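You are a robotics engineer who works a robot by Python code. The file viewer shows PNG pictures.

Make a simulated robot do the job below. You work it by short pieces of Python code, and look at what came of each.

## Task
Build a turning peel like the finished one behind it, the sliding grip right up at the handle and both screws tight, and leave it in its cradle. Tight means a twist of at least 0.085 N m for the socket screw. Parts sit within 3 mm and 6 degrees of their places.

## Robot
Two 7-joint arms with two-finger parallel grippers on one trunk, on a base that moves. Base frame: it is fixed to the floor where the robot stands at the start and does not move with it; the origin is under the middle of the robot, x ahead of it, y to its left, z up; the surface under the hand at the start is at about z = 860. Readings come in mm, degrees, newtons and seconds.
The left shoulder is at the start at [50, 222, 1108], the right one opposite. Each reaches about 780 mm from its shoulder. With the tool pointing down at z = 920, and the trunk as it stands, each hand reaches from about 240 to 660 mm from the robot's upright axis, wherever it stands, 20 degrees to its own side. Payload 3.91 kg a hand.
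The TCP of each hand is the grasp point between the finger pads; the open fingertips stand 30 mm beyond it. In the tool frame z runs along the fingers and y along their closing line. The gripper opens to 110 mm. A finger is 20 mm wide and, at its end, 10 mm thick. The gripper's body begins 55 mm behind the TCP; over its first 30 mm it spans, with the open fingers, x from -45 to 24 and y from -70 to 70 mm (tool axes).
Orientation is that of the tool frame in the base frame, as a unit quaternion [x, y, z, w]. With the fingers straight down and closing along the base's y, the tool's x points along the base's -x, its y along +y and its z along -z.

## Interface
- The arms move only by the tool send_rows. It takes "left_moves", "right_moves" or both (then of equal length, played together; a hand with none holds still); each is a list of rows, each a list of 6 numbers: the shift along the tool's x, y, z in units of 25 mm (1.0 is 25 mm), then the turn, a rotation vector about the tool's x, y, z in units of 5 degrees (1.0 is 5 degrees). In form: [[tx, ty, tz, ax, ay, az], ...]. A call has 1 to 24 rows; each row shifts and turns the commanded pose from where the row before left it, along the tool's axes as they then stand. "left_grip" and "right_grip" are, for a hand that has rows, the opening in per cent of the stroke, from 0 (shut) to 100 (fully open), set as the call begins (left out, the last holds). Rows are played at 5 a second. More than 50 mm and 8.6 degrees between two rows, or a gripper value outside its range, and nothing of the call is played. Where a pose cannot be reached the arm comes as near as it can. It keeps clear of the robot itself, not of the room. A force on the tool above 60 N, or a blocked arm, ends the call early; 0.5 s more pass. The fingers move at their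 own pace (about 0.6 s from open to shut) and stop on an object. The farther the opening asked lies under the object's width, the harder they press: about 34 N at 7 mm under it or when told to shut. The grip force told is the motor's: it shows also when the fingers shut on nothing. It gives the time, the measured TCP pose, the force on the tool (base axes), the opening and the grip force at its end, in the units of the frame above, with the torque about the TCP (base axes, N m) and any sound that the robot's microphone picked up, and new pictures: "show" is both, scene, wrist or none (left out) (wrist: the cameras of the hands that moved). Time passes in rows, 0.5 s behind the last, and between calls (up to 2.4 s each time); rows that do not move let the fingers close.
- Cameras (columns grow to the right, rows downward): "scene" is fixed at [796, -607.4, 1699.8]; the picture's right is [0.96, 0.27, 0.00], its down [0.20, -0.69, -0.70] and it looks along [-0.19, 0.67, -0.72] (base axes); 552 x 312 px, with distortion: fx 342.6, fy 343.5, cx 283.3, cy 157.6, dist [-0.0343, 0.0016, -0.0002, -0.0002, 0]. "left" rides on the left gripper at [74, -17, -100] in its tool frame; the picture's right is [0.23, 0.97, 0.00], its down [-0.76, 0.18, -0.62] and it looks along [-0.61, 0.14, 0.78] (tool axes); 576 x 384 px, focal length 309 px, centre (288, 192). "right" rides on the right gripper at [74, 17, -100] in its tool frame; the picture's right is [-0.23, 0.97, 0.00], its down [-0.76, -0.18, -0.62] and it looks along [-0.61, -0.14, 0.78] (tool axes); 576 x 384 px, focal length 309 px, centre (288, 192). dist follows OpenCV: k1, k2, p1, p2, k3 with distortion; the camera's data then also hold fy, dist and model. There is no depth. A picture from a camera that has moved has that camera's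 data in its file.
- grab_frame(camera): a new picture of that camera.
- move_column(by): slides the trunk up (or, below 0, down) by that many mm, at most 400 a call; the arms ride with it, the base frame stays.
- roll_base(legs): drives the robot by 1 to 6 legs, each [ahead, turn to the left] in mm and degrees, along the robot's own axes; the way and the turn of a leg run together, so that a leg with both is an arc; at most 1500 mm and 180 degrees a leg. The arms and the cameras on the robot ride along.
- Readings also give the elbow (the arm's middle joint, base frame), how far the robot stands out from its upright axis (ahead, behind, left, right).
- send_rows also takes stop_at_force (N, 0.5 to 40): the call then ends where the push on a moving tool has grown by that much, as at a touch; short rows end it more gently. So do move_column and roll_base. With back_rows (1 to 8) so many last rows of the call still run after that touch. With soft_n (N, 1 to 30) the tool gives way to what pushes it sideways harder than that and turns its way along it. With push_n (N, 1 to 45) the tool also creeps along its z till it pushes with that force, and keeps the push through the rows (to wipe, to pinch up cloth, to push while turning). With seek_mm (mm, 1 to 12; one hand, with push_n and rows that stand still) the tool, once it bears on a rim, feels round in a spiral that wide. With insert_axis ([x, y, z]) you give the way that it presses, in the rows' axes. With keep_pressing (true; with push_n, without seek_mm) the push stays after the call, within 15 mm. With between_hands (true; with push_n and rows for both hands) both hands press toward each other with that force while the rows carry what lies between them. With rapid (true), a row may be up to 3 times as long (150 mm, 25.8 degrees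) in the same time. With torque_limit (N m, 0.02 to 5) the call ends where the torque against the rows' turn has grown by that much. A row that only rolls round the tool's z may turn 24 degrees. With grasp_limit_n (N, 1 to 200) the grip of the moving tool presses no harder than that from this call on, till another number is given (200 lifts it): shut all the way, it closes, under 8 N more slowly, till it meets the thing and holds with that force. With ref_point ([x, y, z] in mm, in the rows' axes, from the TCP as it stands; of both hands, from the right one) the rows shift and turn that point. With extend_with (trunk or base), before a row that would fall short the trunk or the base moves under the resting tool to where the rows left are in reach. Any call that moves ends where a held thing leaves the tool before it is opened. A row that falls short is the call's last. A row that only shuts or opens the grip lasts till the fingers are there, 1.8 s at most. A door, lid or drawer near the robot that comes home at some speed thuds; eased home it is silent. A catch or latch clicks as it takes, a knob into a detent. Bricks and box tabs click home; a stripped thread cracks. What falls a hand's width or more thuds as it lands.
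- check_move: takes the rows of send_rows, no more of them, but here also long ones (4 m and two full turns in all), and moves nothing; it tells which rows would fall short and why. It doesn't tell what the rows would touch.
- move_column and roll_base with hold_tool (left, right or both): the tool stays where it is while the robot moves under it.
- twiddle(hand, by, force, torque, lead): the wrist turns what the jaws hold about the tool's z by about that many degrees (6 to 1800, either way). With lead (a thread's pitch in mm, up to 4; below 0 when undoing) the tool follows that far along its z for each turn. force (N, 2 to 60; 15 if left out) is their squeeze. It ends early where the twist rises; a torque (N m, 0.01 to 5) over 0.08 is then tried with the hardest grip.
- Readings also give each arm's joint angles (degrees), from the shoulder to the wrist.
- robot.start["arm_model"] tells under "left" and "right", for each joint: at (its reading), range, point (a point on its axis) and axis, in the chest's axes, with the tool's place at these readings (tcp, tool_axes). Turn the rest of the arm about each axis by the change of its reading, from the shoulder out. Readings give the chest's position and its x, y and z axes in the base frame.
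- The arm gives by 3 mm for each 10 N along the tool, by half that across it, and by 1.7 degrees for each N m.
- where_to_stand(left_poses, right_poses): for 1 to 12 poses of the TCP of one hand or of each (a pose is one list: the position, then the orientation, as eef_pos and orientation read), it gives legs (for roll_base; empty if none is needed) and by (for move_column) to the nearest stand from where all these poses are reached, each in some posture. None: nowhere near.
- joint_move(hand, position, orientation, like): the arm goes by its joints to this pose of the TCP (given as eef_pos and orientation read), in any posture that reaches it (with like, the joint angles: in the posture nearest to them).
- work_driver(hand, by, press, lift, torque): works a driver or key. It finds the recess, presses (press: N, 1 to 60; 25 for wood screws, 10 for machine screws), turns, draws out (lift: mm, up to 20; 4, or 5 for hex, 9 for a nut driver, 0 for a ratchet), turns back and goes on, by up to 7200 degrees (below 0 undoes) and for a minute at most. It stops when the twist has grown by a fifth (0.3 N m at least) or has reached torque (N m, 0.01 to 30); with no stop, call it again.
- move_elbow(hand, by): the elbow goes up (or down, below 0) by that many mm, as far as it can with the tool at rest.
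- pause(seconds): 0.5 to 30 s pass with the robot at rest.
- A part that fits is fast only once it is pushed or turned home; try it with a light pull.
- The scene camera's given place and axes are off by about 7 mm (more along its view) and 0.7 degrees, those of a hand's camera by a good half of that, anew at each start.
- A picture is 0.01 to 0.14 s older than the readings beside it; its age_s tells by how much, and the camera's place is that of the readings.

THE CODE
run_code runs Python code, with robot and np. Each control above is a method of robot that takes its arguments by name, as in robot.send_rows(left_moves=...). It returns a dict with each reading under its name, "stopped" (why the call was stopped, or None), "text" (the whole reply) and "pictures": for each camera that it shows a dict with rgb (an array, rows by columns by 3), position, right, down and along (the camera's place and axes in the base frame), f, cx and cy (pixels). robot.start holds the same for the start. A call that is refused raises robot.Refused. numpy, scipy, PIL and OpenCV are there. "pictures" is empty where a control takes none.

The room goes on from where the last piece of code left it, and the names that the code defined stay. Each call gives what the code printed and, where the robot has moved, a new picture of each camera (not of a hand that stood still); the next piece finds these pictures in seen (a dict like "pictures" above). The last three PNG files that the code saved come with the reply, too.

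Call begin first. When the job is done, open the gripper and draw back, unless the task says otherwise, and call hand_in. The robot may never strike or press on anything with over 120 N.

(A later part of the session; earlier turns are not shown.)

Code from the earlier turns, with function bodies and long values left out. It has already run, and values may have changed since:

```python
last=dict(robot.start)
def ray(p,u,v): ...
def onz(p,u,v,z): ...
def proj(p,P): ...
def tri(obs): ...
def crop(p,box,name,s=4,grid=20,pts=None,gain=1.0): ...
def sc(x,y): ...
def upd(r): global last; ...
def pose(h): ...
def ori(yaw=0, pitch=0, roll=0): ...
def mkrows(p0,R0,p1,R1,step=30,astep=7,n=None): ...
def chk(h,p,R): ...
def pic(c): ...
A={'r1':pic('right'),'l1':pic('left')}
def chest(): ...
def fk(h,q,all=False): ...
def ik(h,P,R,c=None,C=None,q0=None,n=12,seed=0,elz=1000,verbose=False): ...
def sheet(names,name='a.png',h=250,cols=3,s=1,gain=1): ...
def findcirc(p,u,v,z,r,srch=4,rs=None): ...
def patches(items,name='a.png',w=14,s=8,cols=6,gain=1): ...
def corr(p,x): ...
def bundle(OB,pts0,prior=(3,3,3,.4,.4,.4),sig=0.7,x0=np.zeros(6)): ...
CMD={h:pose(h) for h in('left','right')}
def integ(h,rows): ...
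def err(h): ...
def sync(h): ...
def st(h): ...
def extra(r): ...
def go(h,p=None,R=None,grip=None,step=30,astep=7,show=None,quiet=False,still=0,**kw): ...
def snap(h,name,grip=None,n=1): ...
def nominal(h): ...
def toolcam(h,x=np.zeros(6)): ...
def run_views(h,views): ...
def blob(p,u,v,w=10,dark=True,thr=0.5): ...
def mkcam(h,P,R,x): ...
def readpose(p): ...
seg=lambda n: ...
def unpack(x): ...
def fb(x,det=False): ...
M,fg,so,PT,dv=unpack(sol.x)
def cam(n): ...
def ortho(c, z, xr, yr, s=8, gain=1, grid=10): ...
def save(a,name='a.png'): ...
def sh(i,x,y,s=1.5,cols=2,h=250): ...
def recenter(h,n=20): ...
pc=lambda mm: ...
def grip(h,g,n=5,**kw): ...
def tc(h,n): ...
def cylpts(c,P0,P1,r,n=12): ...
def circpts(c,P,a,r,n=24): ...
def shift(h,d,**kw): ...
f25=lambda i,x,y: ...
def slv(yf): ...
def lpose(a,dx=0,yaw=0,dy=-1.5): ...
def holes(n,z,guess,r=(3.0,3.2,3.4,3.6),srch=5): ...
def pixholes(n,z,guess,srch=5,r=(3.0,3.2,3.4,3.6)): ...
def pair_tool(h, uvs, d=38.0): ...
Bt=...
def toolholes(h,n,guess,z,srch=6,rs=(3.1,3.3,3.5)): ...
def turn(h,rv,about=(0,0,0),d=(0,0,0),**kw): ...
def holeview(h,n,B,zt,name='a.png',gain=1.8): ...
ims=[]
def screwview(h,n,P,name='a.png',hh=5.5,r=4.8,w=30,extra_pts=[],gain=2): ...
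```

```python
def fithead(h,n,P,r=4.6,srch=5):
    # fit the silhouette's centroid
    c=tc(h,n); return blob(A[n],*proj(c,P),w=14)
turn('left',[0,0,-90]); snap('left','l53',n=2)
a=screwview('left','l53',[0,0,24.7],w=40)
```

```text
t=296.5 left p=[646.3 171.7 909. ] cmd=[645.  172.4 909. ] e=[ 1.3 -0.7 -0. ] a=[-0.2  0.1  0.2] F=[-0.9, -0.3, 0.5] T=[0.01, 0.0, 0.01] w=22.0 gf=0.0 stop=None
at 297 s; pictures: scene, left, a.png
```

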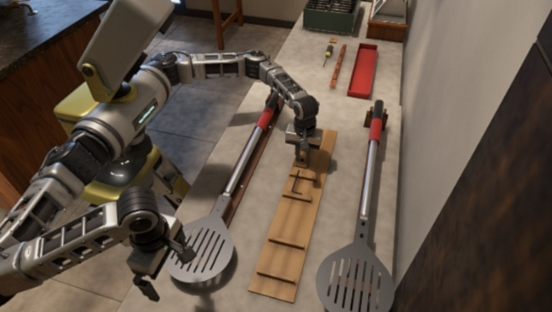

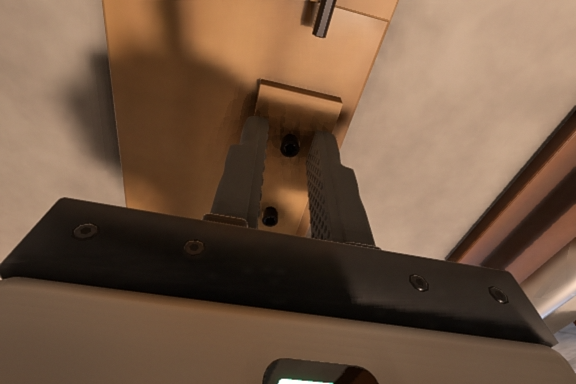

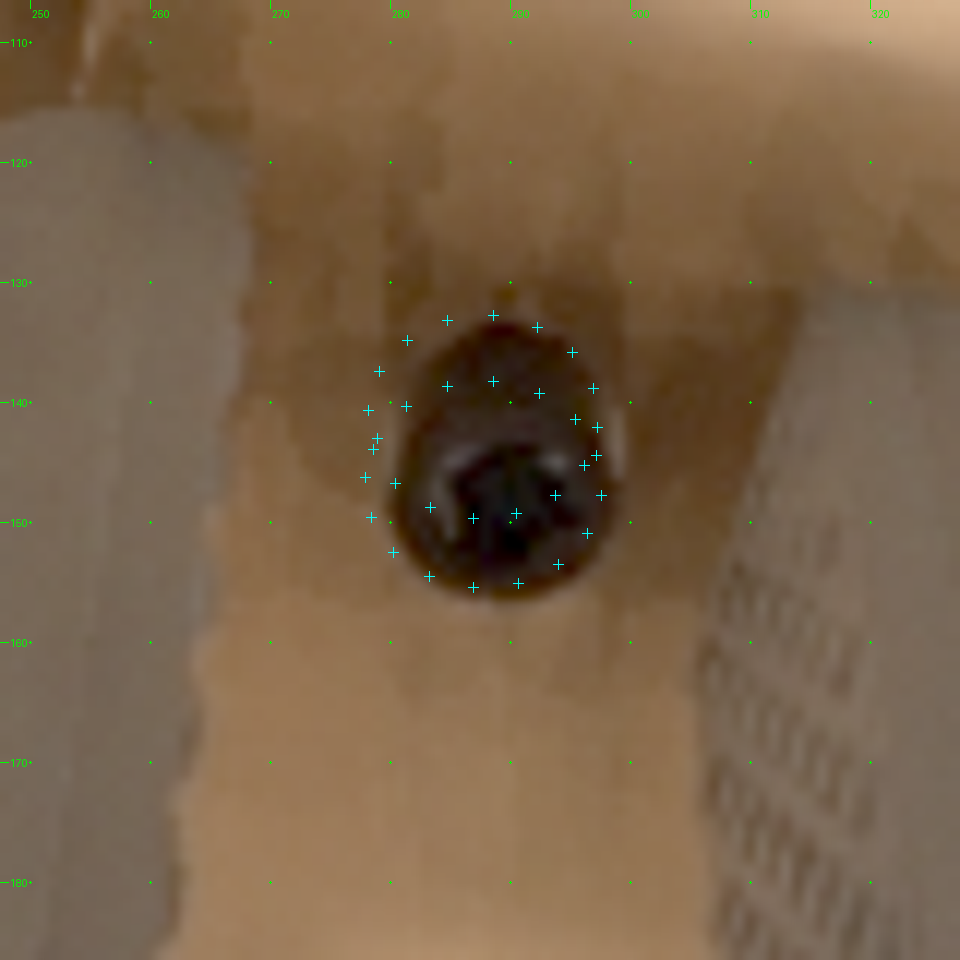

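```python
def relcam(h,n,ref):
    # camera of view n in the commanded tool frame of view ref
    p,R=A[n]['cmd']; p0,R0=A[ref]['cmd']
    c=mkcam(h,R0.inv().apply(p-p0),R0.inv()*R,M[h]); c['rgb']=A[n]['rgb']; return c
P,e=tri([(relcam('left','l52','l52'),288.0,144.5),(relcam('left','l53','l52'),289.3,148.3)]);print(P,e)
p0,R0=A['l52']['cmd']
go('left',p0+R0.apply([P[0],P[1],P[2]-24.7]),R0)
snap('left','l54',n=2)
grip('left',pc(15),n=3)
grip('left',0,n=4)
snap('left','l55')
save(np.hstack([screwview('left',n,[0,0,24.7],r=4.5,w=30) for n in('l54','l55')]))
```

```text
[ 1.07  0.13 24.78] [[0.6, 0.7], [0.6, -0.6]]
t=300.0 left p=[646.4 171.2 909.9] cmd=[643.9 172.5 908.9] e=[ 2.5 -1.3  1. ] a=[ 0.   0.1 -0.2] F=[0.3, -0.4, 1.0] T=[0.01, -0.02, 0.01] w=22.0 gf=0.0 stop=None
t=301.4 left p=[646.3 171.4 909.8] cmd=[643.9 172.5 908.9] e=[ 2.4 -1.1  0.9] a=[ 0.   0.1 -0.1] F=[0.0, 0.2, 0.5] T=[0.01, -0.01, 0.04] w=15.1 gf=0.1 stop=None
   left_mean force [0.22, -0.03, -0.22]
   right_mean force [0.02, -0.01, -0.16]
t=302.6 left p=[646.3 171.4 909.8] cmd=[643.9 172.5 908.9] e=[ 2.4 -1.1  0.9] a=[ 0.   0.1 -0.1] F=[-0.1, 0.1, 0.0] T=[0.0, 0.0, -0.01] w=8.6 gf=33.7 stop=None
   left_mean force [0.1, 0.17, -0.07]
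   right_mean force [0.11, 0.19, -0.16]
at 303 s; pictures: scene, left, a.png
```

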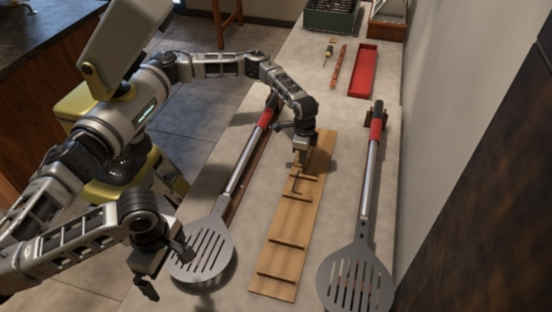

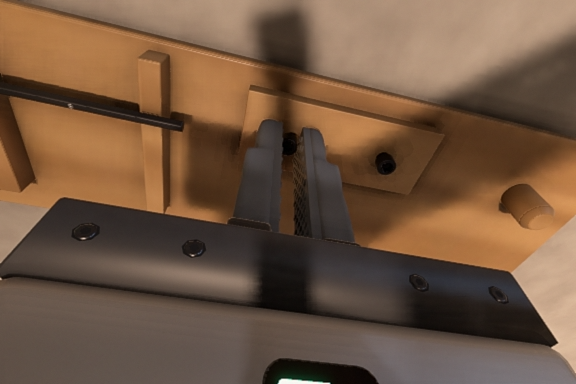

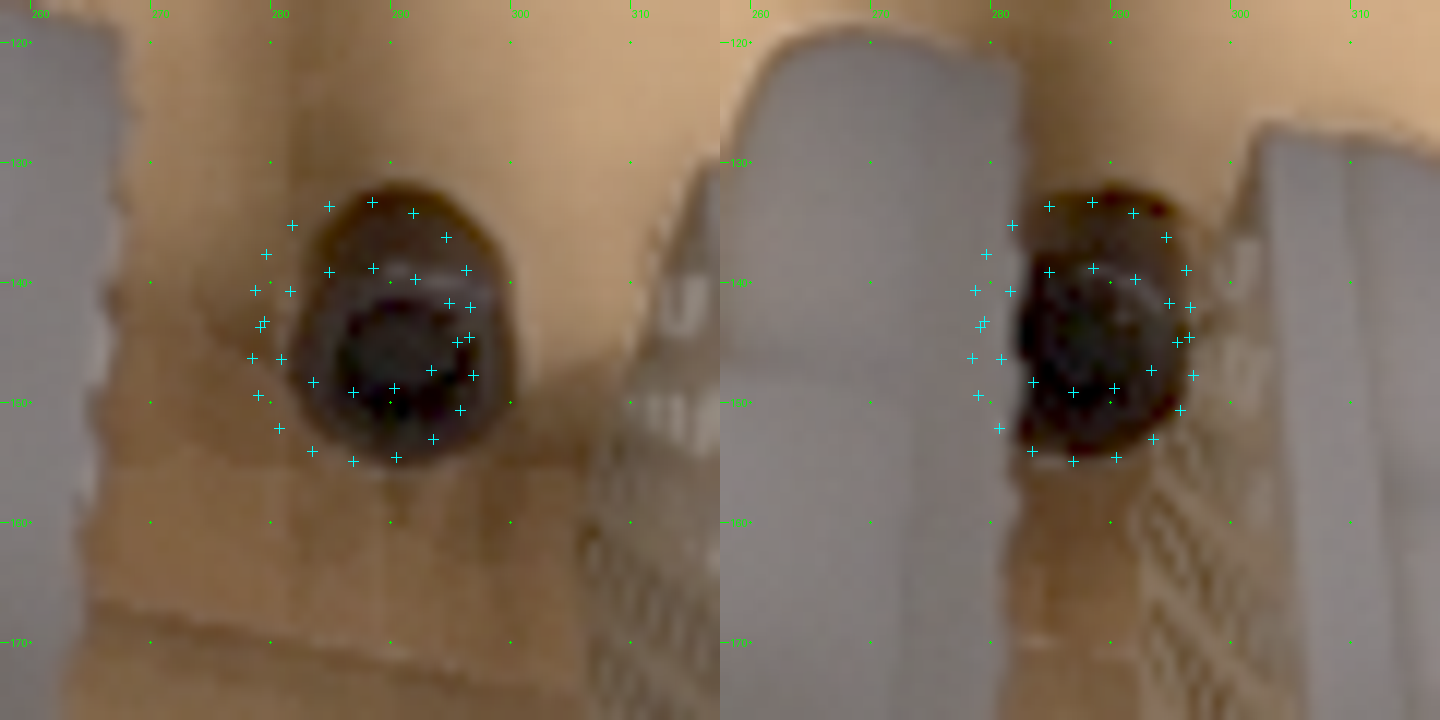

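```python
shift('left',[0,0,-20],step=4)
snap('left','l56')
go('left',[560,60,1010],ori(0))
go('left',[520,-20,1010],ori(0))
snap('left','l57')
# right camera looks along +y at the screw, from the side
tipP=np.array([520,-20,1010-33.])
def lookpose(h,T,R,dist,uv=(288,90)):
    c=toolcam(h,M[h]); o,d=ray(c,*uv); return np.array(T)-R.apply(o+d*dist)
Rv=ori(90,55); Pv=lookpose('right',tipP,Rv,210); print(Pv,Rv.apply([0,0,1]))
print(ik('right',Pv,Rv,n=8)[:3]); print(last['right_joint angles'])
Rv2=ori(-90,-80)
screwview('left','l57',[0,0,24.7],r=4.5,w=30);
```

```text
t=304.3 left p=[645.6 173.4 927. ] cmd=[643.9 172.5 928.9] e=[ 1.7  0.9 -1.9] a=[ 0.   0.1 -0.1] F=[-0.5, 0.7, 0.3] T=[0.03, 0.0, 0.03] w=8.6 gf=33.8 stop=None
t=306.4 left p=[ 560.8   59.7 1011.2] cmd=[ 560.   60. 1010.] e=[ 0.8 -0.3  1.2] a=[-0.   0.1 -0.1] F=[-0.8, 1.1, -0.8] T=[0.03, 0.01, -0.02] w=8.6 gf=34.0 stop=None
t=307.4 left p=[ 521.3  -20.2 1010. ] cmd=[ 520.  -20. 1010.] e=[ 1.3 -0.2  0. ] a=[ 0.  -0.1 -0. ] F=[0.1, 0.8, 0.3] T=[-0.02, -0.02, 0.04] w=8.6 gf=33.6 stop=None
[ 523.09 -107.26 1034.8 ] [ 0.    0.82 -0.57]
[(np.float64(0.0), np.float64(31.1), array([ 94.,  62., -87., 113., -47.,  54., 130.]), array([ 329., -475., 1118.]), np.float64(0.0491166229139005)), (np.float64(0.0), np.float64(16.7), array([-43., 130.,  37., 113.,  -6.,  41.,  96.]), array([ 319., -441., 1244.]), np.float64(0.108510478481098)), (np.float64(22.8), np.float64(0.0), array([ 139.,  -23.,  147.,  110.,  -98., -100., -149.]), array([ 366., -116., 1305.]), np.float64(261.0538785190973))]
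[116.7, 77.0, -93.1, 111.9, -75.7, 108.9, 37.1]
at 308 s; pictures: scene, left, a.png
```

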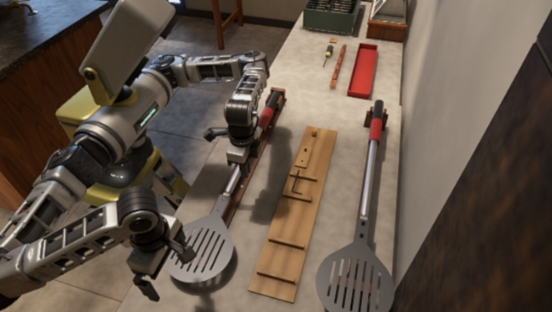

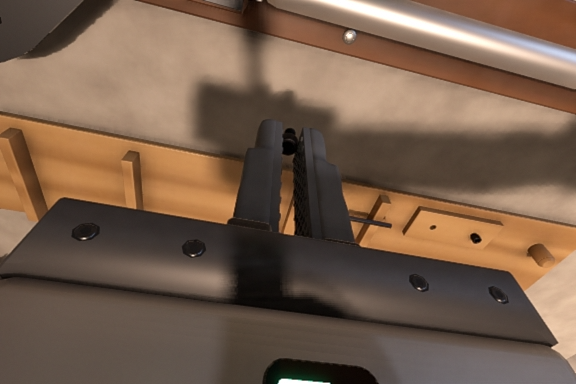

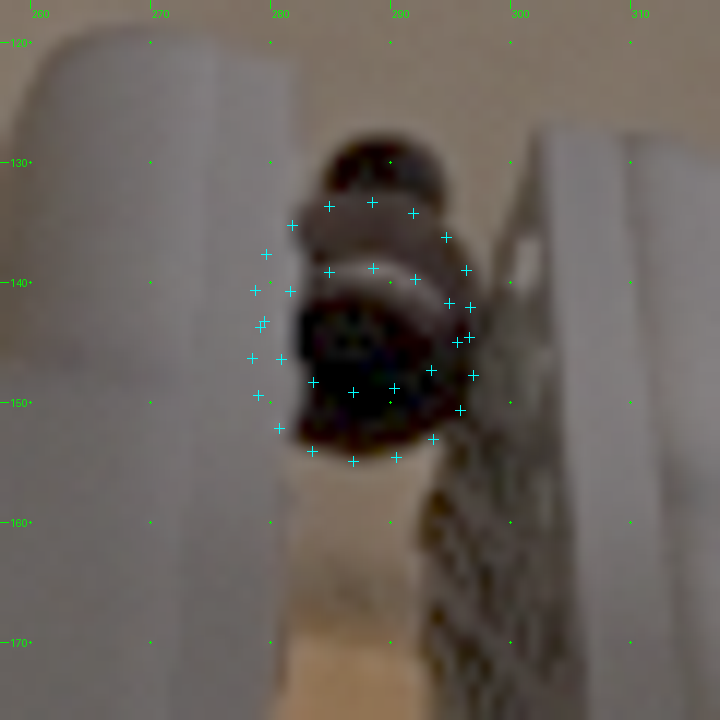

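```python
c=tc('left','l57')
for z in(38,40,42,44): 
    q=np.array(circpts(c,[0,0,z],[0,0,1],3,60)); print(z,proj(c,[0,0,z]),q[:,1].min(),q[:,0].max()-q[:,0].min())
go('right',[500,-300,1060],ori(-230,20),quiet=True)
Pv=lookpose('right',tipP,Rv,235,uv=(288,120)); print(Pv)
go('right',Pv,Rv); snap('right','r54')
cr=cam('r54'); u=proj(cr,tipP).round().astype(int)
crop(A['r54'],(u[0]-30,u[1]-30,u[0]+30,u[1]+30),'a.png',s=14,gain=1.8,grid=10)
```

```text
38 [287.7  133.92] 128.68270859163863 11.540278882334462
40 [287.69 132.09] 126.88085718014375 11.4293807003275
42 [287.68 130.29] 125.1137065013352 11.320593619547651
44 [287.67 128.53] 123.38026369598464 11.21385792673118
[ 516.75 -135.57 1021.28]
t=311.7 right p=[ 517.2 -134.5 1022.6] cmd=[ 516.7 -135.6 1021.3] e=[0.5 1.1 1.3] a=[-0.3  0.4  0. ] F=[0.5, 0.2, 0.0] T=[-0.01, 0.01, -0.01] w=110.0 gf=0.1 stop=None
at 312 s; pictures: scene, right, a.png
```

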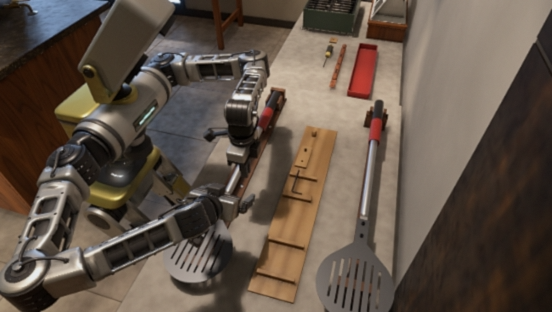

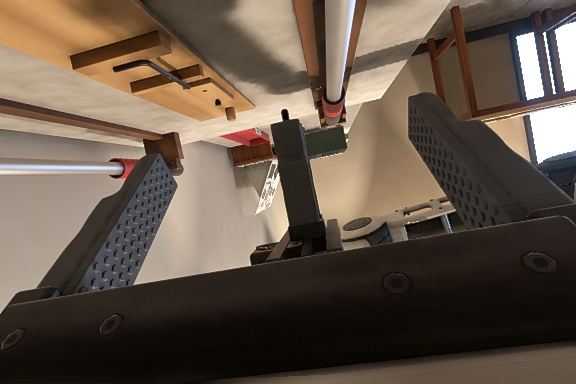

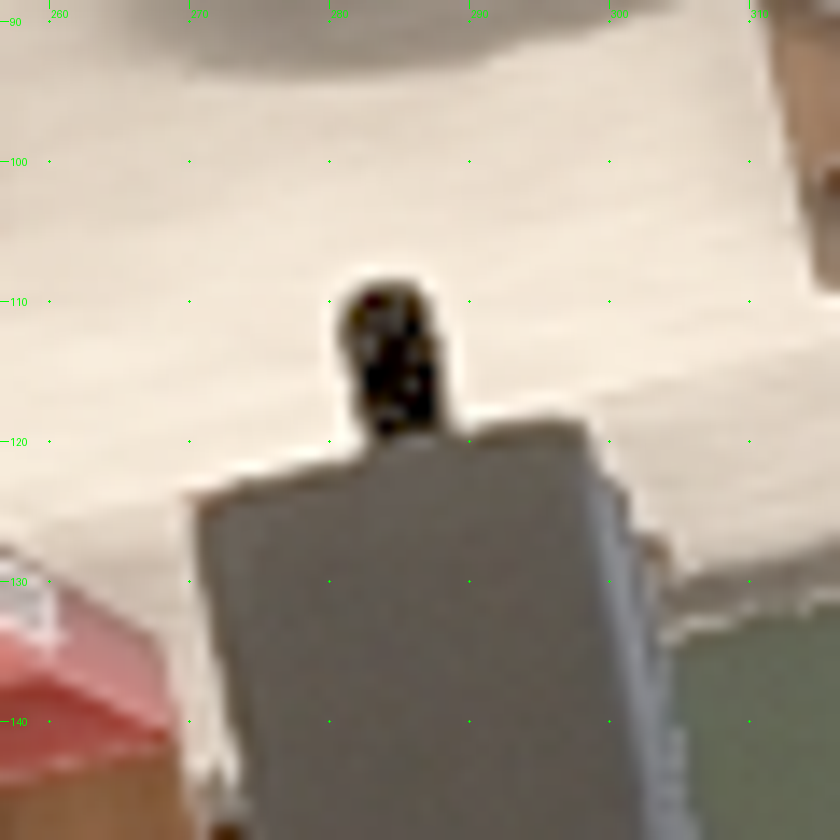

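```python
go('right',[500,-330,1030],Rv)
recenter('left',4)
go('left',[465.5,-73.7,985],ori(0),quiet=True)
go('left',[465.5,-73.7,960],ori(0),step=6); snap('left','l58',n=2)
c=tc('left','l58')
crop(A['l58'],(190,80,330,170),'a.png',s=10,gain=1.6,grid=10,pts=circpts(c,[0,0,52.5],[0,0,1],3.7,12)+circpts(c,[0,-37.7,52.5],[0,0,1],3.7,12))
```

```text
t=313.8 right p=[ 498.5 -331.4 1029. ] cmd=[ 500. -330. 1030.] e=[-1.5 -1.4 -1. ] a=[-0.1  0.1 -0.2] F=[-0.3, 0.0, 1.5] T=[0.03, 0.0, 0.02] w=110.0 gf=0.1 stop=None
recenter left [ 1.56 -0.24  0.07  0.    0.06 -0.11]
t=316.3 left p=[464.1 -74.4 960.4] cmd=[465.5 -73.7 960. ] e=[-1.4 -0.7  0.4] a=[-0.   0.  -0.1] F=[-0.8, -0.1, -0.5] T=[0.02, 0.01, 0.0] w=8.6 gf=34.4 stop=None
at 317 s; pictures: scene, right, left, a.png
```

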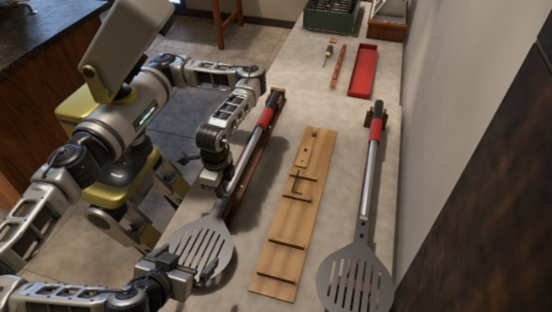

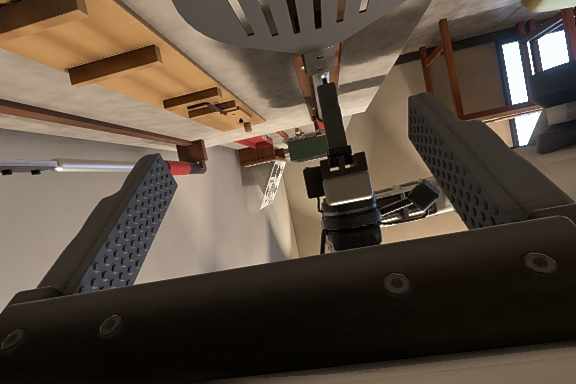

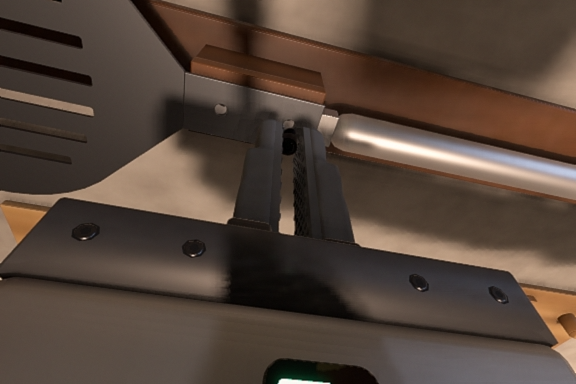

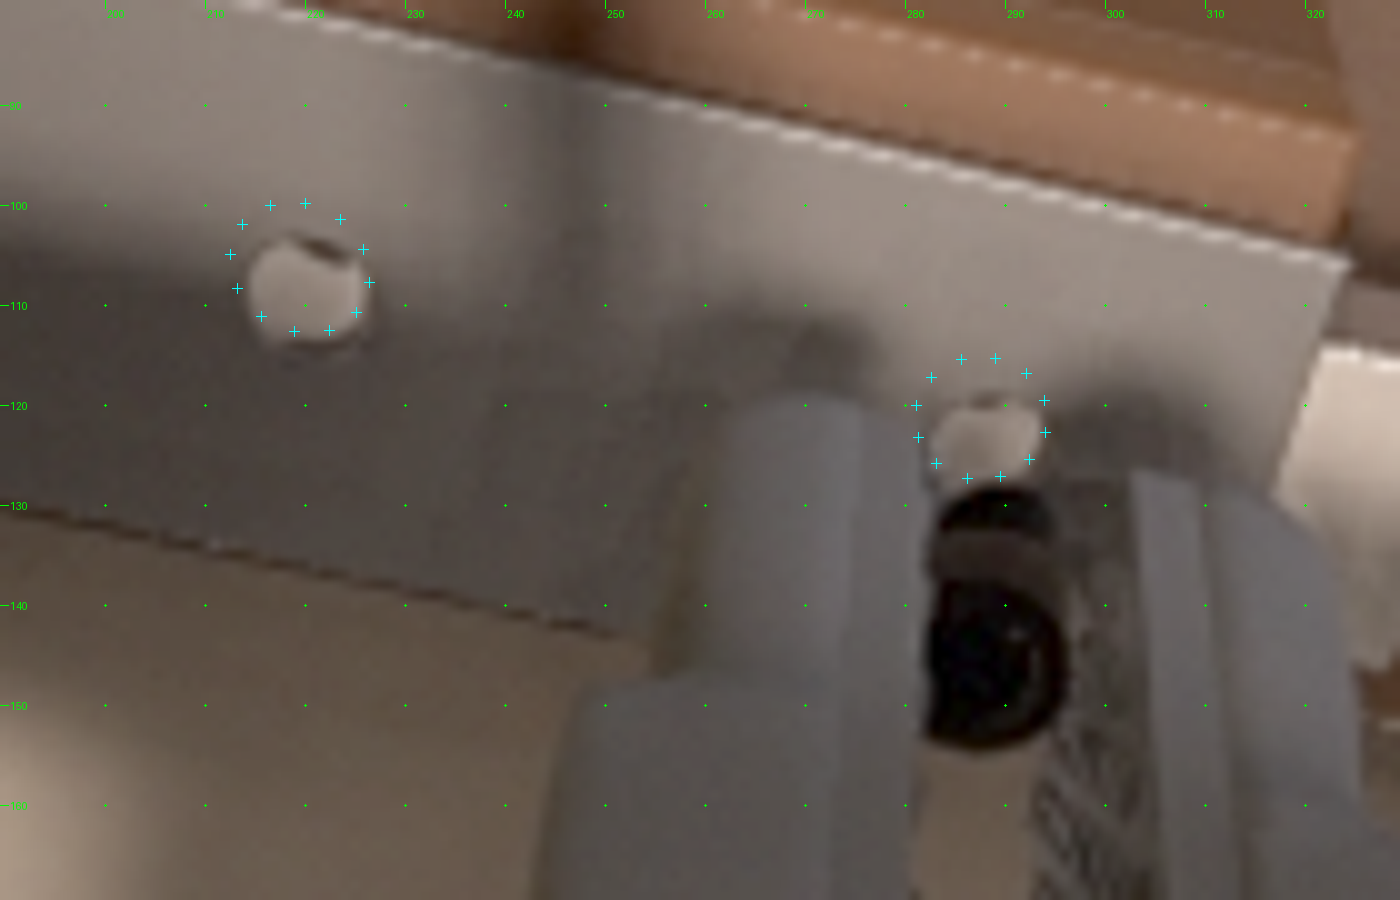

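```python
print(pair_tool('left',[(220.4,108.4),(288.2,123.9)],37.8), onz(c,220.4,108.4,53.5),onz(c,288.2,123.9,53.5))
shift('left',[-1.0,-0.1,10.5],step=2); snap('left','l59',n=2)
c=tc('left','l59')
crop(A['l59'],(190,80,330,170),'a.png',s=10,gain=1.6,grid=10,pts=circpts(c,[0,0.6,43],[0,0,1],3.2,12)+circpts(c,[0,-37.2,43],[0,0,1],3.2,12))
```

```text
[[ -1.06 -37.13  52.54]
 [ -1.42   0.67  52.54]] [ -1.52 -37.24  53.5 ] [-1.89  0.79 53.5 ]
t=318.3 left p=[466.7 -75.5 948.5] cmd=[466.5 -73.8 949.5] e=[ 0.2 -1.7 -1. ] a=[-0.   0.  -0.1] F=[-0.1, 1.1, 0.3] T=[-0.02, -0.04, 0.0] w=8.6 gf=34.2 stop=None
at 319 s; pictures: scene, left, a.png
```

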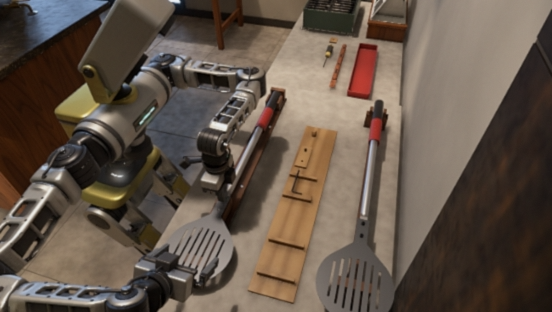

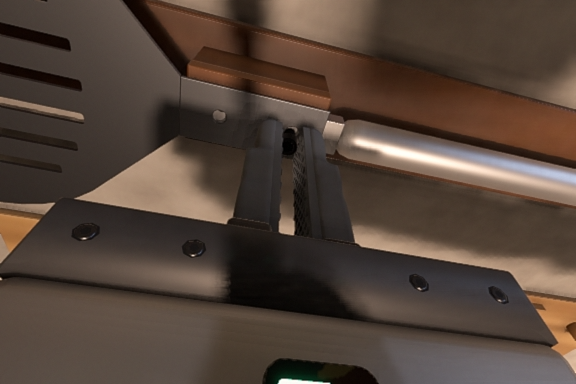

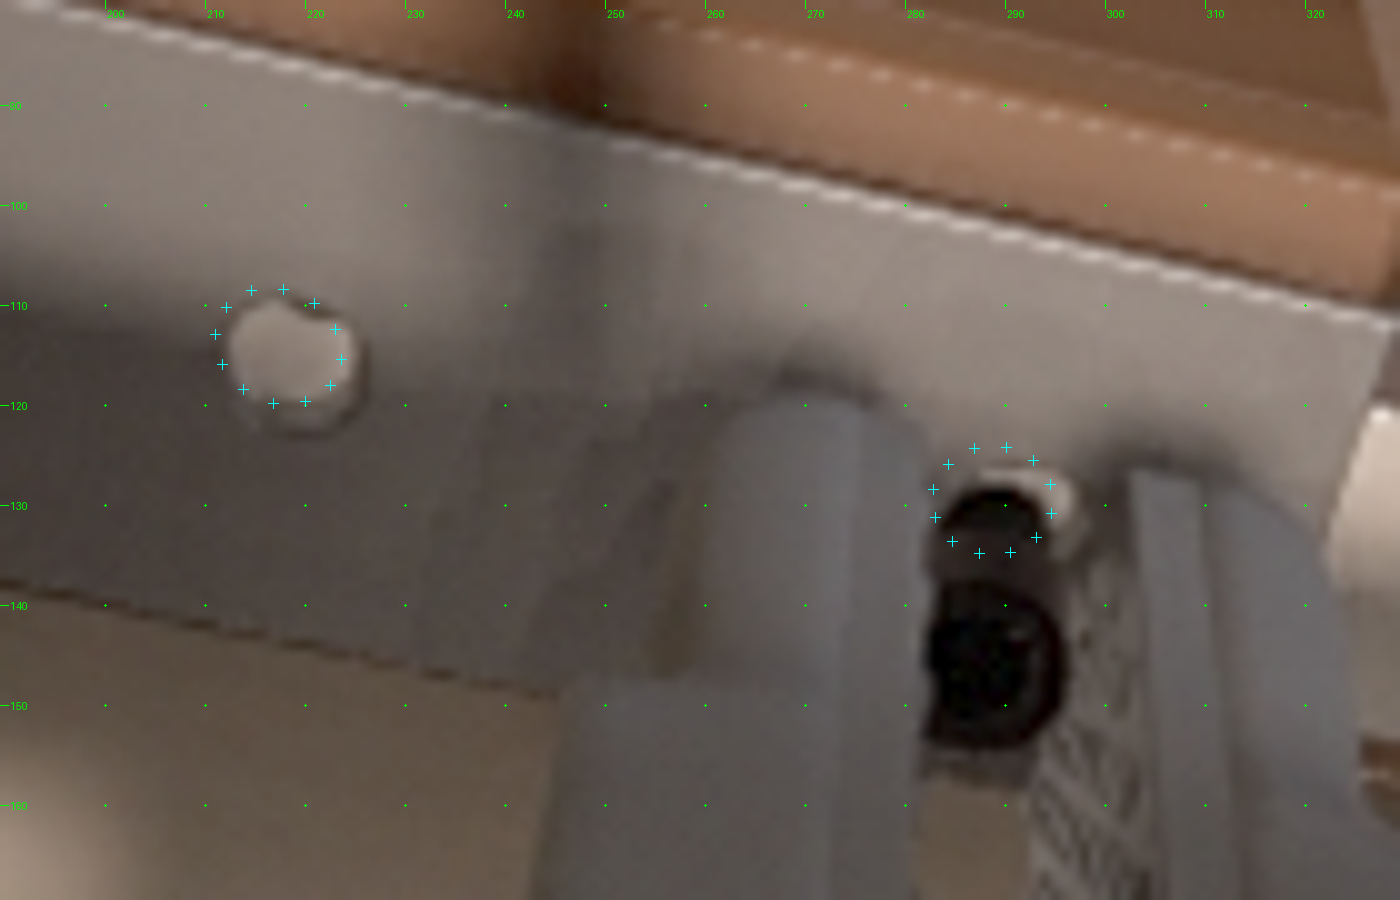

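```python
shift('left',[-0.1,0.9,1.0],still=1); snap('left','l60',n=2)
c=tc('left','l60')
a=np.array(crop(A['l60'],(190,95,330,160),'a.png',s=10,gain=1.6,grid=10,pts=circpts(c,[0,0.6,42],[0,0,1],3.2,12)+circpts(c,[0,-37.2,42],[0,0,1],3.2,12)))
```

```text
t=319.4 left p=[465.9 -73.7 947.8] cmd=[466.6 -72.9 948.5] e=[-0.7 -0.8 -0.7] a=[ 0.  -0.1 -0.1] F=[0.4, 1.2, -0.2] T=[-0.01, 0.01, -0.02] w=8.6 gf=33.8 stop=None
at 320 s; pictures: scene, a.png
```

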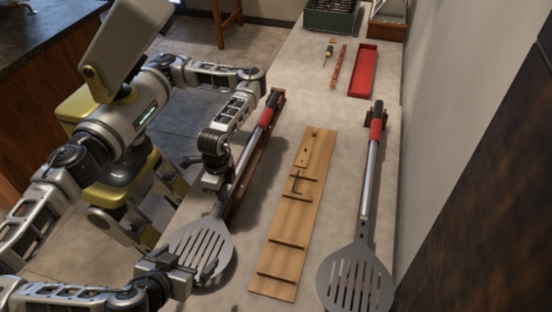

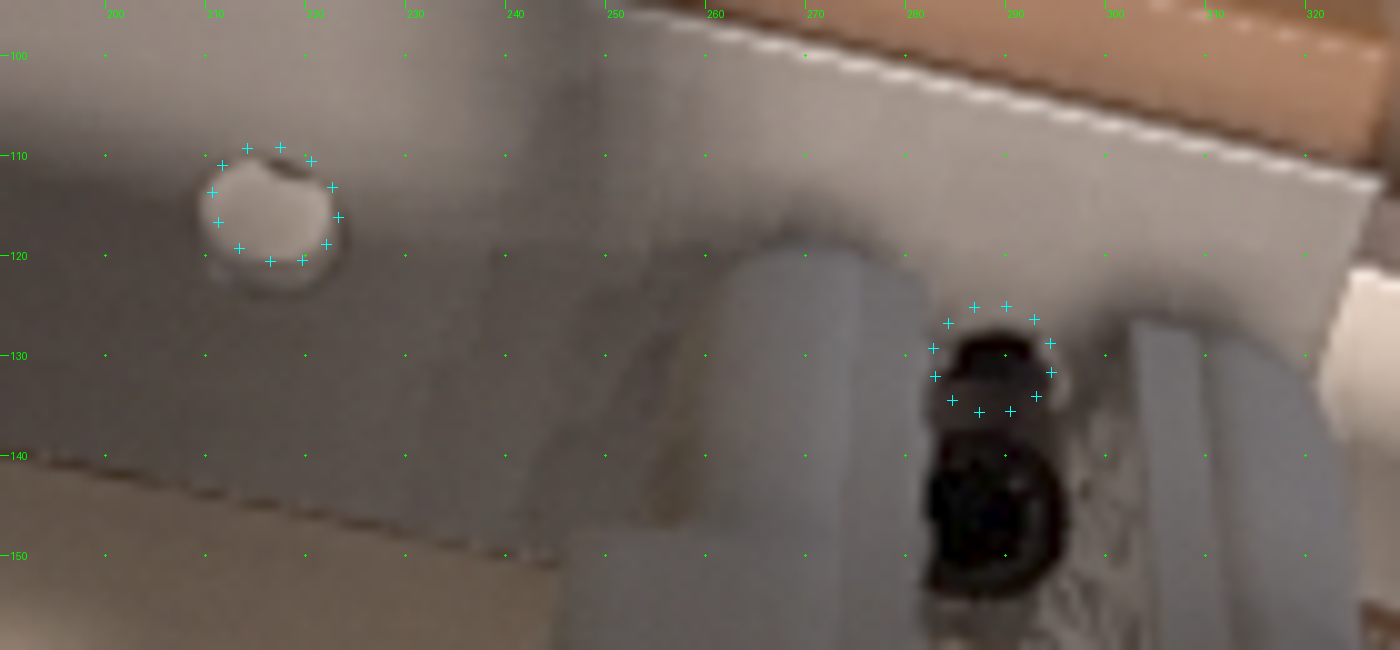

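```python
r=shift('left',[0,0,7],step=.5,stop_at_force=3)
snap('left','l61',n=3); st('left')
c=tc('left','l61')
a=np.array(crop(A['l61'],(190,95,330,160),'a.png',s=10,gain=1.6,grid=10))
```

```text
t=323.0 left p=[465.9 -73.1 940.7] cmd=[466.6 -72.9 941.5] e=[-0.7 -0.2 -0.8] a=[-0.1  0.  -0.1] F=[-1.9, -1.6, -0.8] T=[-0.03, 0.03, -0.01] w=8.5 gf=34.2 stop=None
t=323.6 left p=[465.9 -73.  940.7] cmd=[466.6 -72.9 941.5] e=[-0.7 -0.1 -0.8] a=[-0.1  0.2 -0.1] F=[-1.6, -1.1, -0.2] T=[-0.03, 0.03, 0.02] w=8.5 gf=33.8 stop=None
at 324 s; pictures: scene, left, a.png
```

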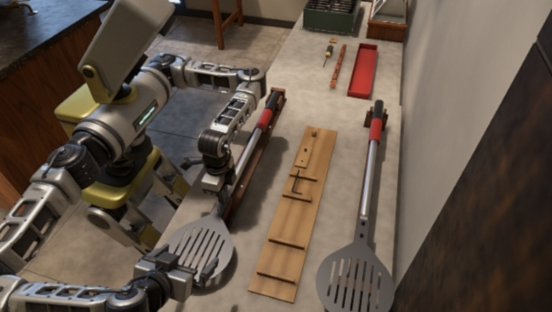

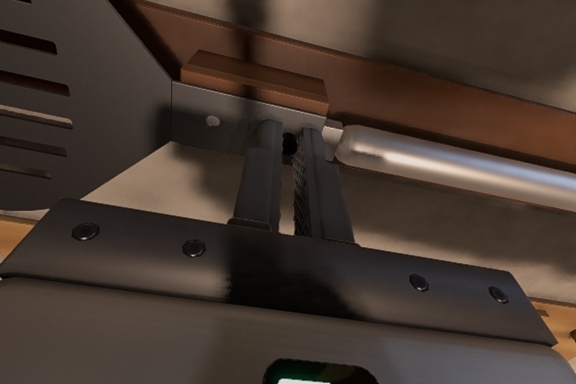

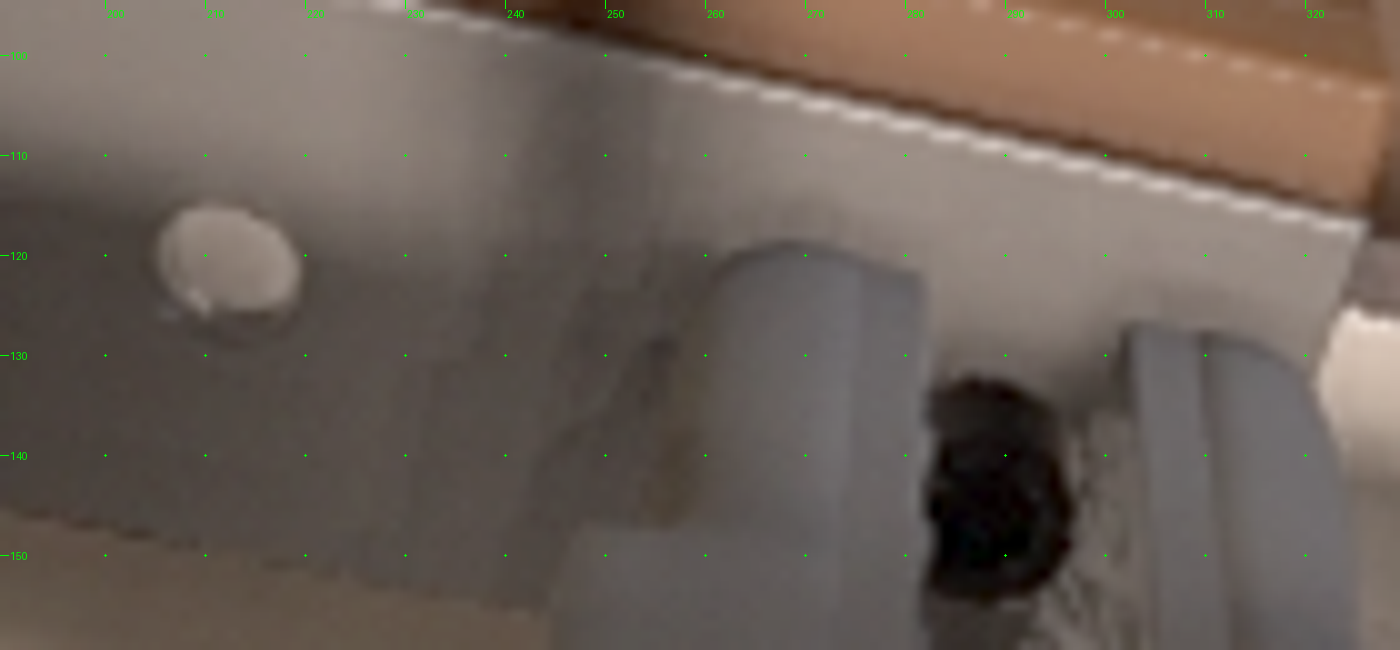

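```python
go('left',CMD['left'][0]+[-.25,-.2,0])
r=shift('left',[0,0,4],step=.3,stop_at_force=3)
snap('left','l62',n=3); st('left'); print(r['text'])
a=np.array(crop(A['l62'],(190,95,330,160),'a.png',s=10,gain=1.6,grid=10))
```

```text
t=323.9 left p=[465.9 -73.  940.7] cmd=[466.4 -73.1 941.5] e=[-0.5  0.1 -0.8] a=[-0.1  0.2 -0.1] F=[-4.0, -0.1, 1.4] T=[-0.02, 0.05, 0.01] w=8.5 gf=34.0 stop=None
t=325.2 left p=[465.8 -73.1 940.7] cmd=[466.4 -73.1 937.5] e=[-0.6 -0.   3.2] a=[-0.   0.1 -0. ] F=[-0.4, 0.0, 0.0] T=[-0.02, 0.01, 0.02] w=8.5 gf=34.2 stop=stopped in row 4 (left hand): the force on the tool changed by as much as was asked; the commanded pose now lies on the row's line, as far along as the tool got
   stopped in row 4 (left hand) the force on the tool changed by as much as was asked; the commanded pose now lies on the row's line, as far along as the tool got
   (resynced)
t=325.8 left p=[465.8 -73.1 940.7] cmd=[465.8 -73.1 940.7] e=[0. 0. 0.] a=[-0.   0.  -0.1] F=[-0.3, 0.5, 0.4] T=[0.01, 0.0, 0.01] w=8.5 gf=33.8 stop=None
time_s: 325.2
left_eef_pos: [465.8, -73.1, 940.7]
left_orientation: [0.0, 1.0, 0.0, -0.001]
left_force: [-0.4, 0.0, 0.0]
left_ft_torque: [-0.02, 0.01, 0.02]
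left_grip_width: 8.5
left_grip_force: 34.2
left_joint angles: [91.2, 2.4, -87.7, 96.7, 91.6, -92.2, 94.2]
left_elbow: [468.1, 218.0, 1118.7]
right_eef_pos: [499.4, -329.5, 1028.9]
right_orientation: [-0.627, 0.629, 0.326, 0.324]
right_force: [0.3, -0.2, -0.6]
right_ft_torque: [0.02, 0.0, -0.03]
right_grip_width: 110.0
right_grip_force: 0.0
right_joint angles: [96.5, 85.7, -92.2, 96.0, -35.1, 84.1, 99.7]
right_elbow: [212.8, -514.8, 1117.3]
left joints allow a turn about the tool's z of: [260.0, -80.0]
trunk travel left (down, up): [-355.0, 127.0]
robot x, y, heading: [118.8, 0.1, 0.0]
stands out: [448.0, 293.0, 293.0, 572.0]
chest position: [120.3, -0.7, 1113.2]
chest axes: [[1.0, 0.0016, 0.0001], [-0.0016, 1.0, 0.0], [-0.0001, 0.0, 1.0]]
stopped in row 4 (left hand): the force on the tool changed by as much as was asked; the commanded pose now lies on the row's line, as far along as the tool got
at 326 s; pictures: scene, a.png
```

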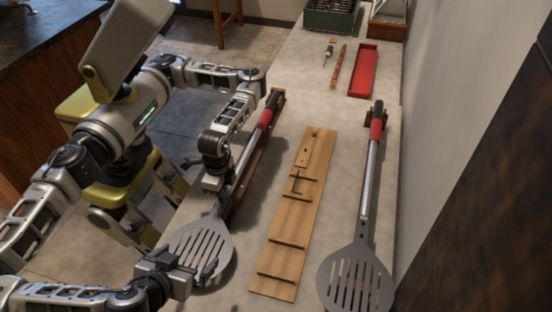

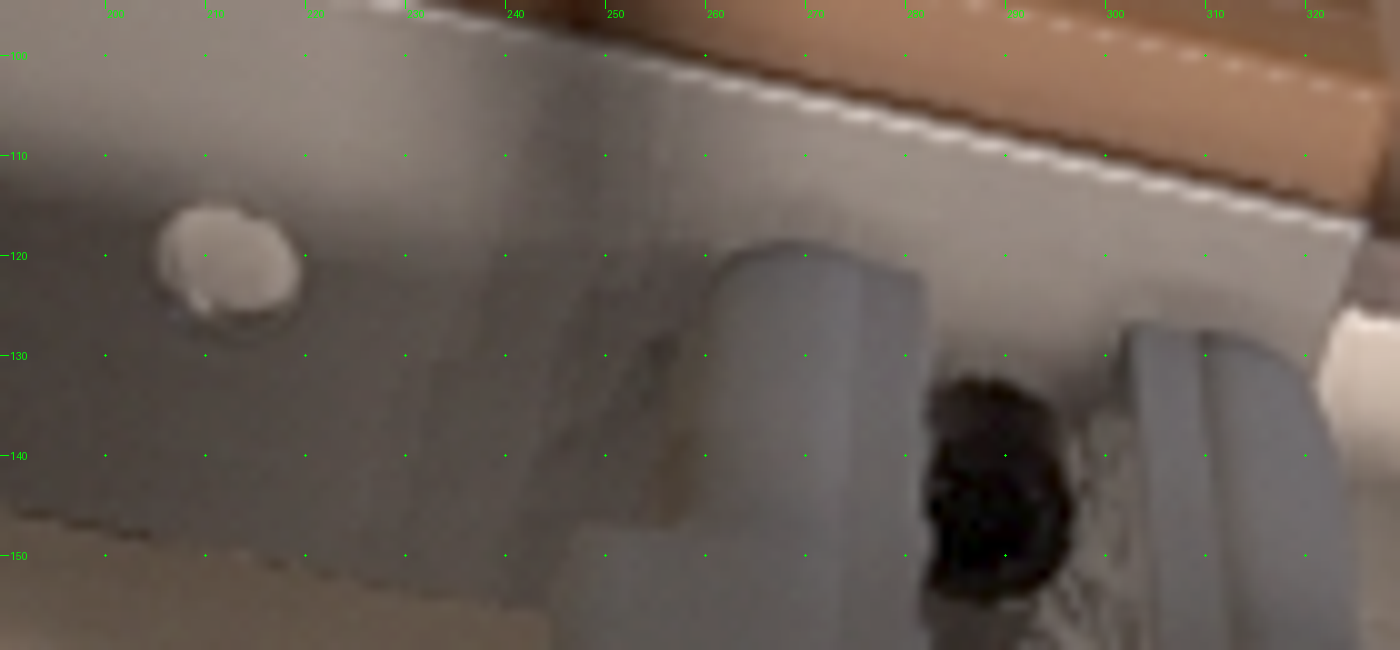

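```python
r=shift('left',[0,0,1.0],step=.3,still=3)
r=upd(robot.twiddle(hand='left',by=360,force=15,lead=0.8)); print(r['text']); sync('left')
snap('left','l63',n=2)
a=np.array(crop(A['l63'],(190,75,380,190),'a.png',s=8,gain=1.6,grid=10))
```

```text
t=327.3 left p=[465.9 -73.3 940.7] cmd=[465.8 -73.1 939.7] e=[ 0.1 -0.2  1. ] a=[-0.1  0.1 -0.1] F=[-3.7, -0.5, 3.3] T=[0.02, 0.04, -0.01] w=8.5 gf=34.2 stop=None
   left_mean force [-1.95, -0.04, 2.55]
   right_mean force [-0.19, 0.26, 0.26]
time_s: 343.3
left_eef_pos: [466.1, -74.4, 941.9]
left_orientation: [1.0, 0.002, -0.002, 0.002]
left_force: [0.5, -0.1, 0.9]
left_mean force: [0.38, -0.07, 0.25]
left_ft_torque: [0.01, 0.03, -0.03]
left_grip_width: 16.7
left_grip_force: 0.0
left_joint angles: [82.9, 1.5, -79.3, 96.7, 84.3, -100.9, -86.0]
left_elbow: [467.0, 211.3, 1075.2]
right_eef_pos: [499.5, -329.4, 1028.9]
right_orientation: [-0.627, 0.629, 0.326, 0.324]
right_force: [-0.2, 0.3, -0.7]
right_mean force: [-0.07, 0.14, -0.07]
right_ft_torque: [-0.01, -0.02, 0.02]
right_grip_width: 110.0
right_grip_force: 0.0
right_joint angles: [96.8, 85.6, -92.0, 95.9, -35.1, 84.3, 100.0]
right_elbow: [214.4, -517.8, 1112.0]
trunk travel left (down, up): [-355.0, 127.0]
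robot x, y, heading: [118.8, 0.1, 0.0]
stands out: [448.0, 293.0, 293.0, 572.0]
chest position: [120.5, 0.3, 1110.3]
chest axes: [[1.0, 0.0016, 0.0], [-0.0016, 1.0, 0.0], [0.0, 0.0, 1.0]]
fingers rolled: 360.0
strokes: 3
at 344 s; pictures: scene, left, a.png
```

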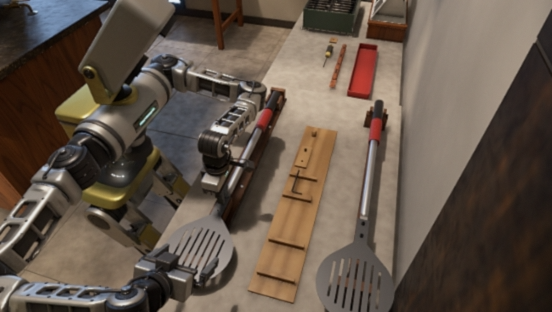

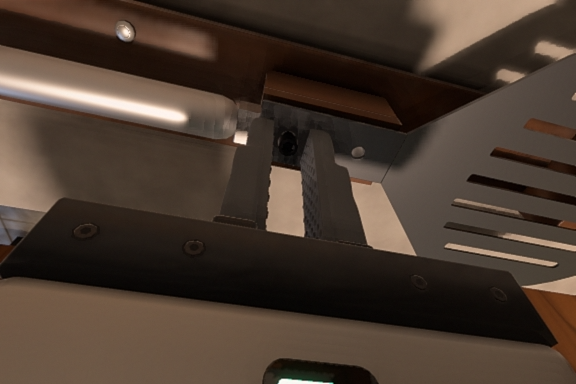

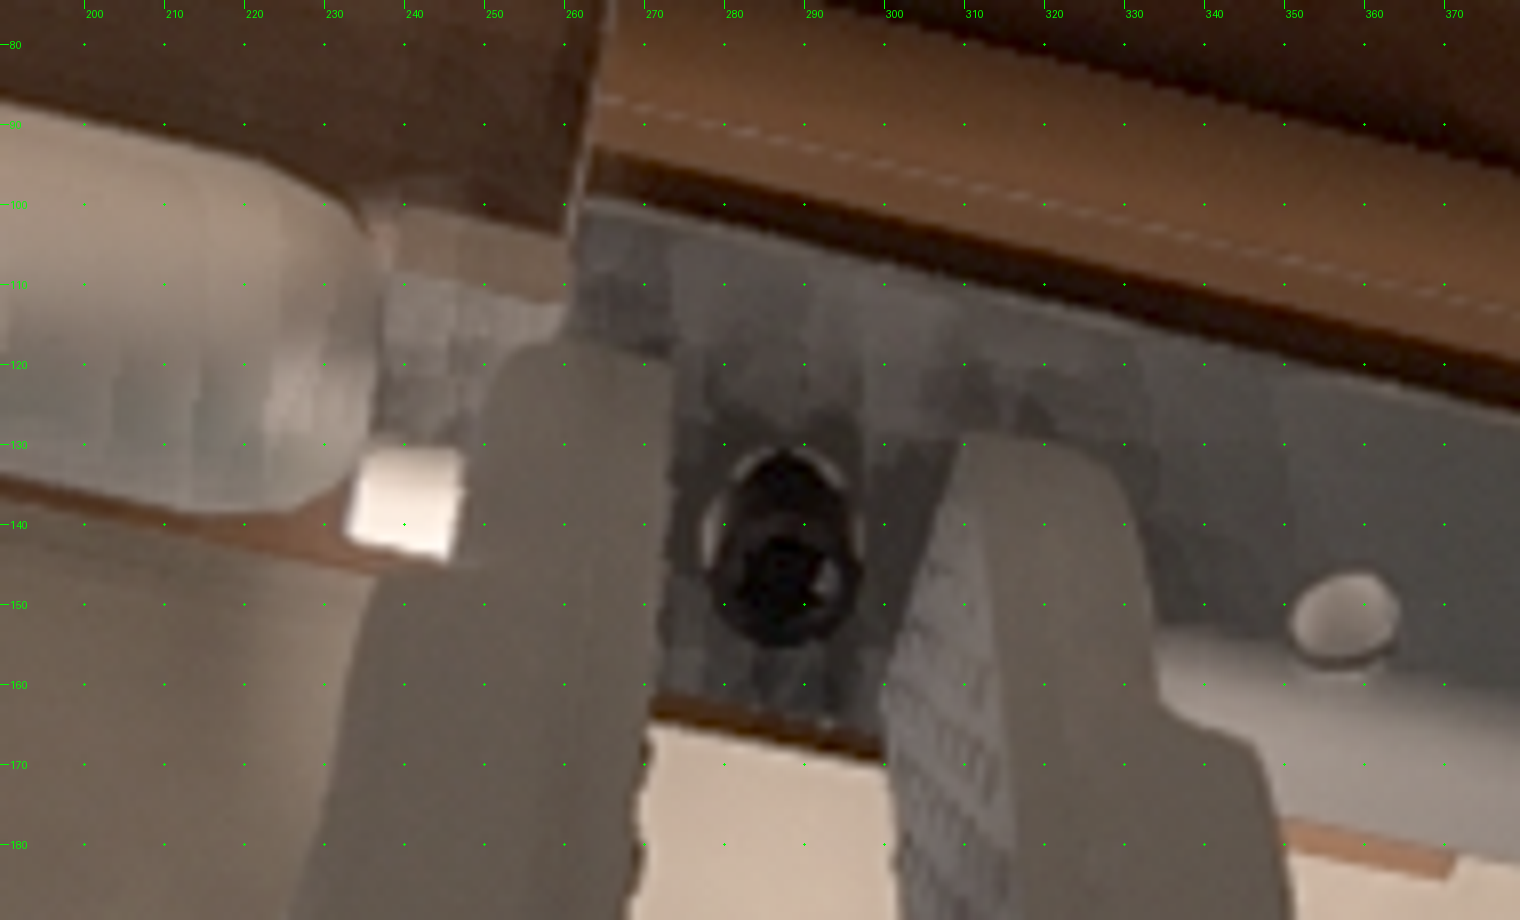

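```python
shift('left',[0,0,-45],step=8)
turn('left',[0,0,-90],quiet=True); 
go('left',[500,0,990],ori(0))
go('left',[644.6,222.6,960],ori(0),grip=pc(22),grasp_limit_n=200)
recenter('left',3)
go('left',[645.3,222.8,918],ori(0),step=5,stop_at_force=4); snap('left','l64',n=2)
screwview('left','l64',[0,0,33.7],r=4.4,w=30);
```

```text
t=345.5 left p=[466.2 -72.1 986.3] cmd=[466.3 -74.2 986.9] e=[-0.1  2.1 -0.6] a=[0. 0. 0.] F=[-0.1, 0.5, 0.2] T=[-0.01, 0.04, 0.0] w=16.7 gf=0.1 stop=None
t=351.4 left p=[500.7   1.4 987.9] cmd=[500.   0. 990.] e=[ 0.7  1.4 -2.1] a=[-0.1 -0.2  0.1] F=[0.3, -0.4, -0.5] T=[-0.02, 0.01, -0.03] w=16.7 gf=0.1 stop=None
t=353.6 left p=[647.2 222.8 960.4] cmd=[644.6 222.6 960. ] e=[2.6 0.2 0.4] a=[-0.2 -0.1  0. ] F=[-1.3, -0.2, 0.9] T=[0.0, 0.02, -0.03] w=21.6 gf=0.1 stop=None
recenter left [ 1.14  1.11 -0.8  -0.23 -0.22 -0.04]
t=356.6 left p=[645.4 221.7 918.7] cmd=[645.3 222.8 918. ] e=[ 0.1 -1.1  0.7] a=[-0.1 -0.2  0.1] F=[-0.4, 0.0, 1.0] T=[-0.01, -0.01, 0.01] w=21.6 gf=0.0 stop=None
at 357 s; pictures: scene, left, a.png
```

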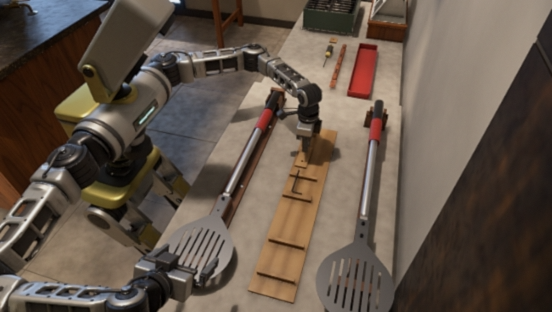

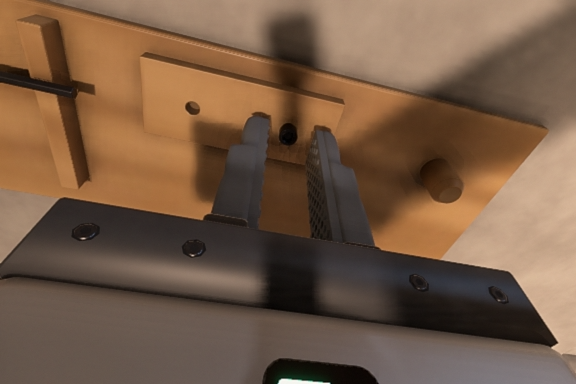

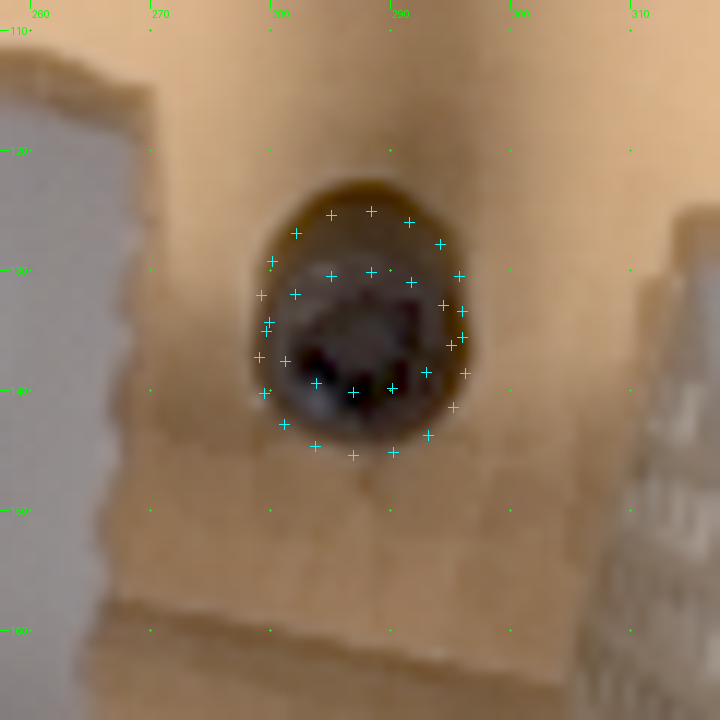

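```python
shift('left',[0.2,0,9.3],step=3,still=1); snap('left','l65',n=2)
a=screwview('left','l65',[0,0,24.7],r=4.4,w=25)
cc=blob(A['l65'],288,143,w=14); cref=blob(A['l54'],291,143,w=14); print(cc,cref)
save(a)
```

```text
t=358.2 left p=[644.  220.5 910. ] cmd=[645.1 222.8 908.7] e=[-1.1 -2.3  1.3] a=[-0.1 -0.2  0.1] F=[0.4, 0.0, -0.4] T=[0.03, -0.01, -0.02] w=21.6 gf=0.0 stop=None
[289.96 143.95] [291.14 144.77]
at 359 s; pictures: scene, left, a.png
```

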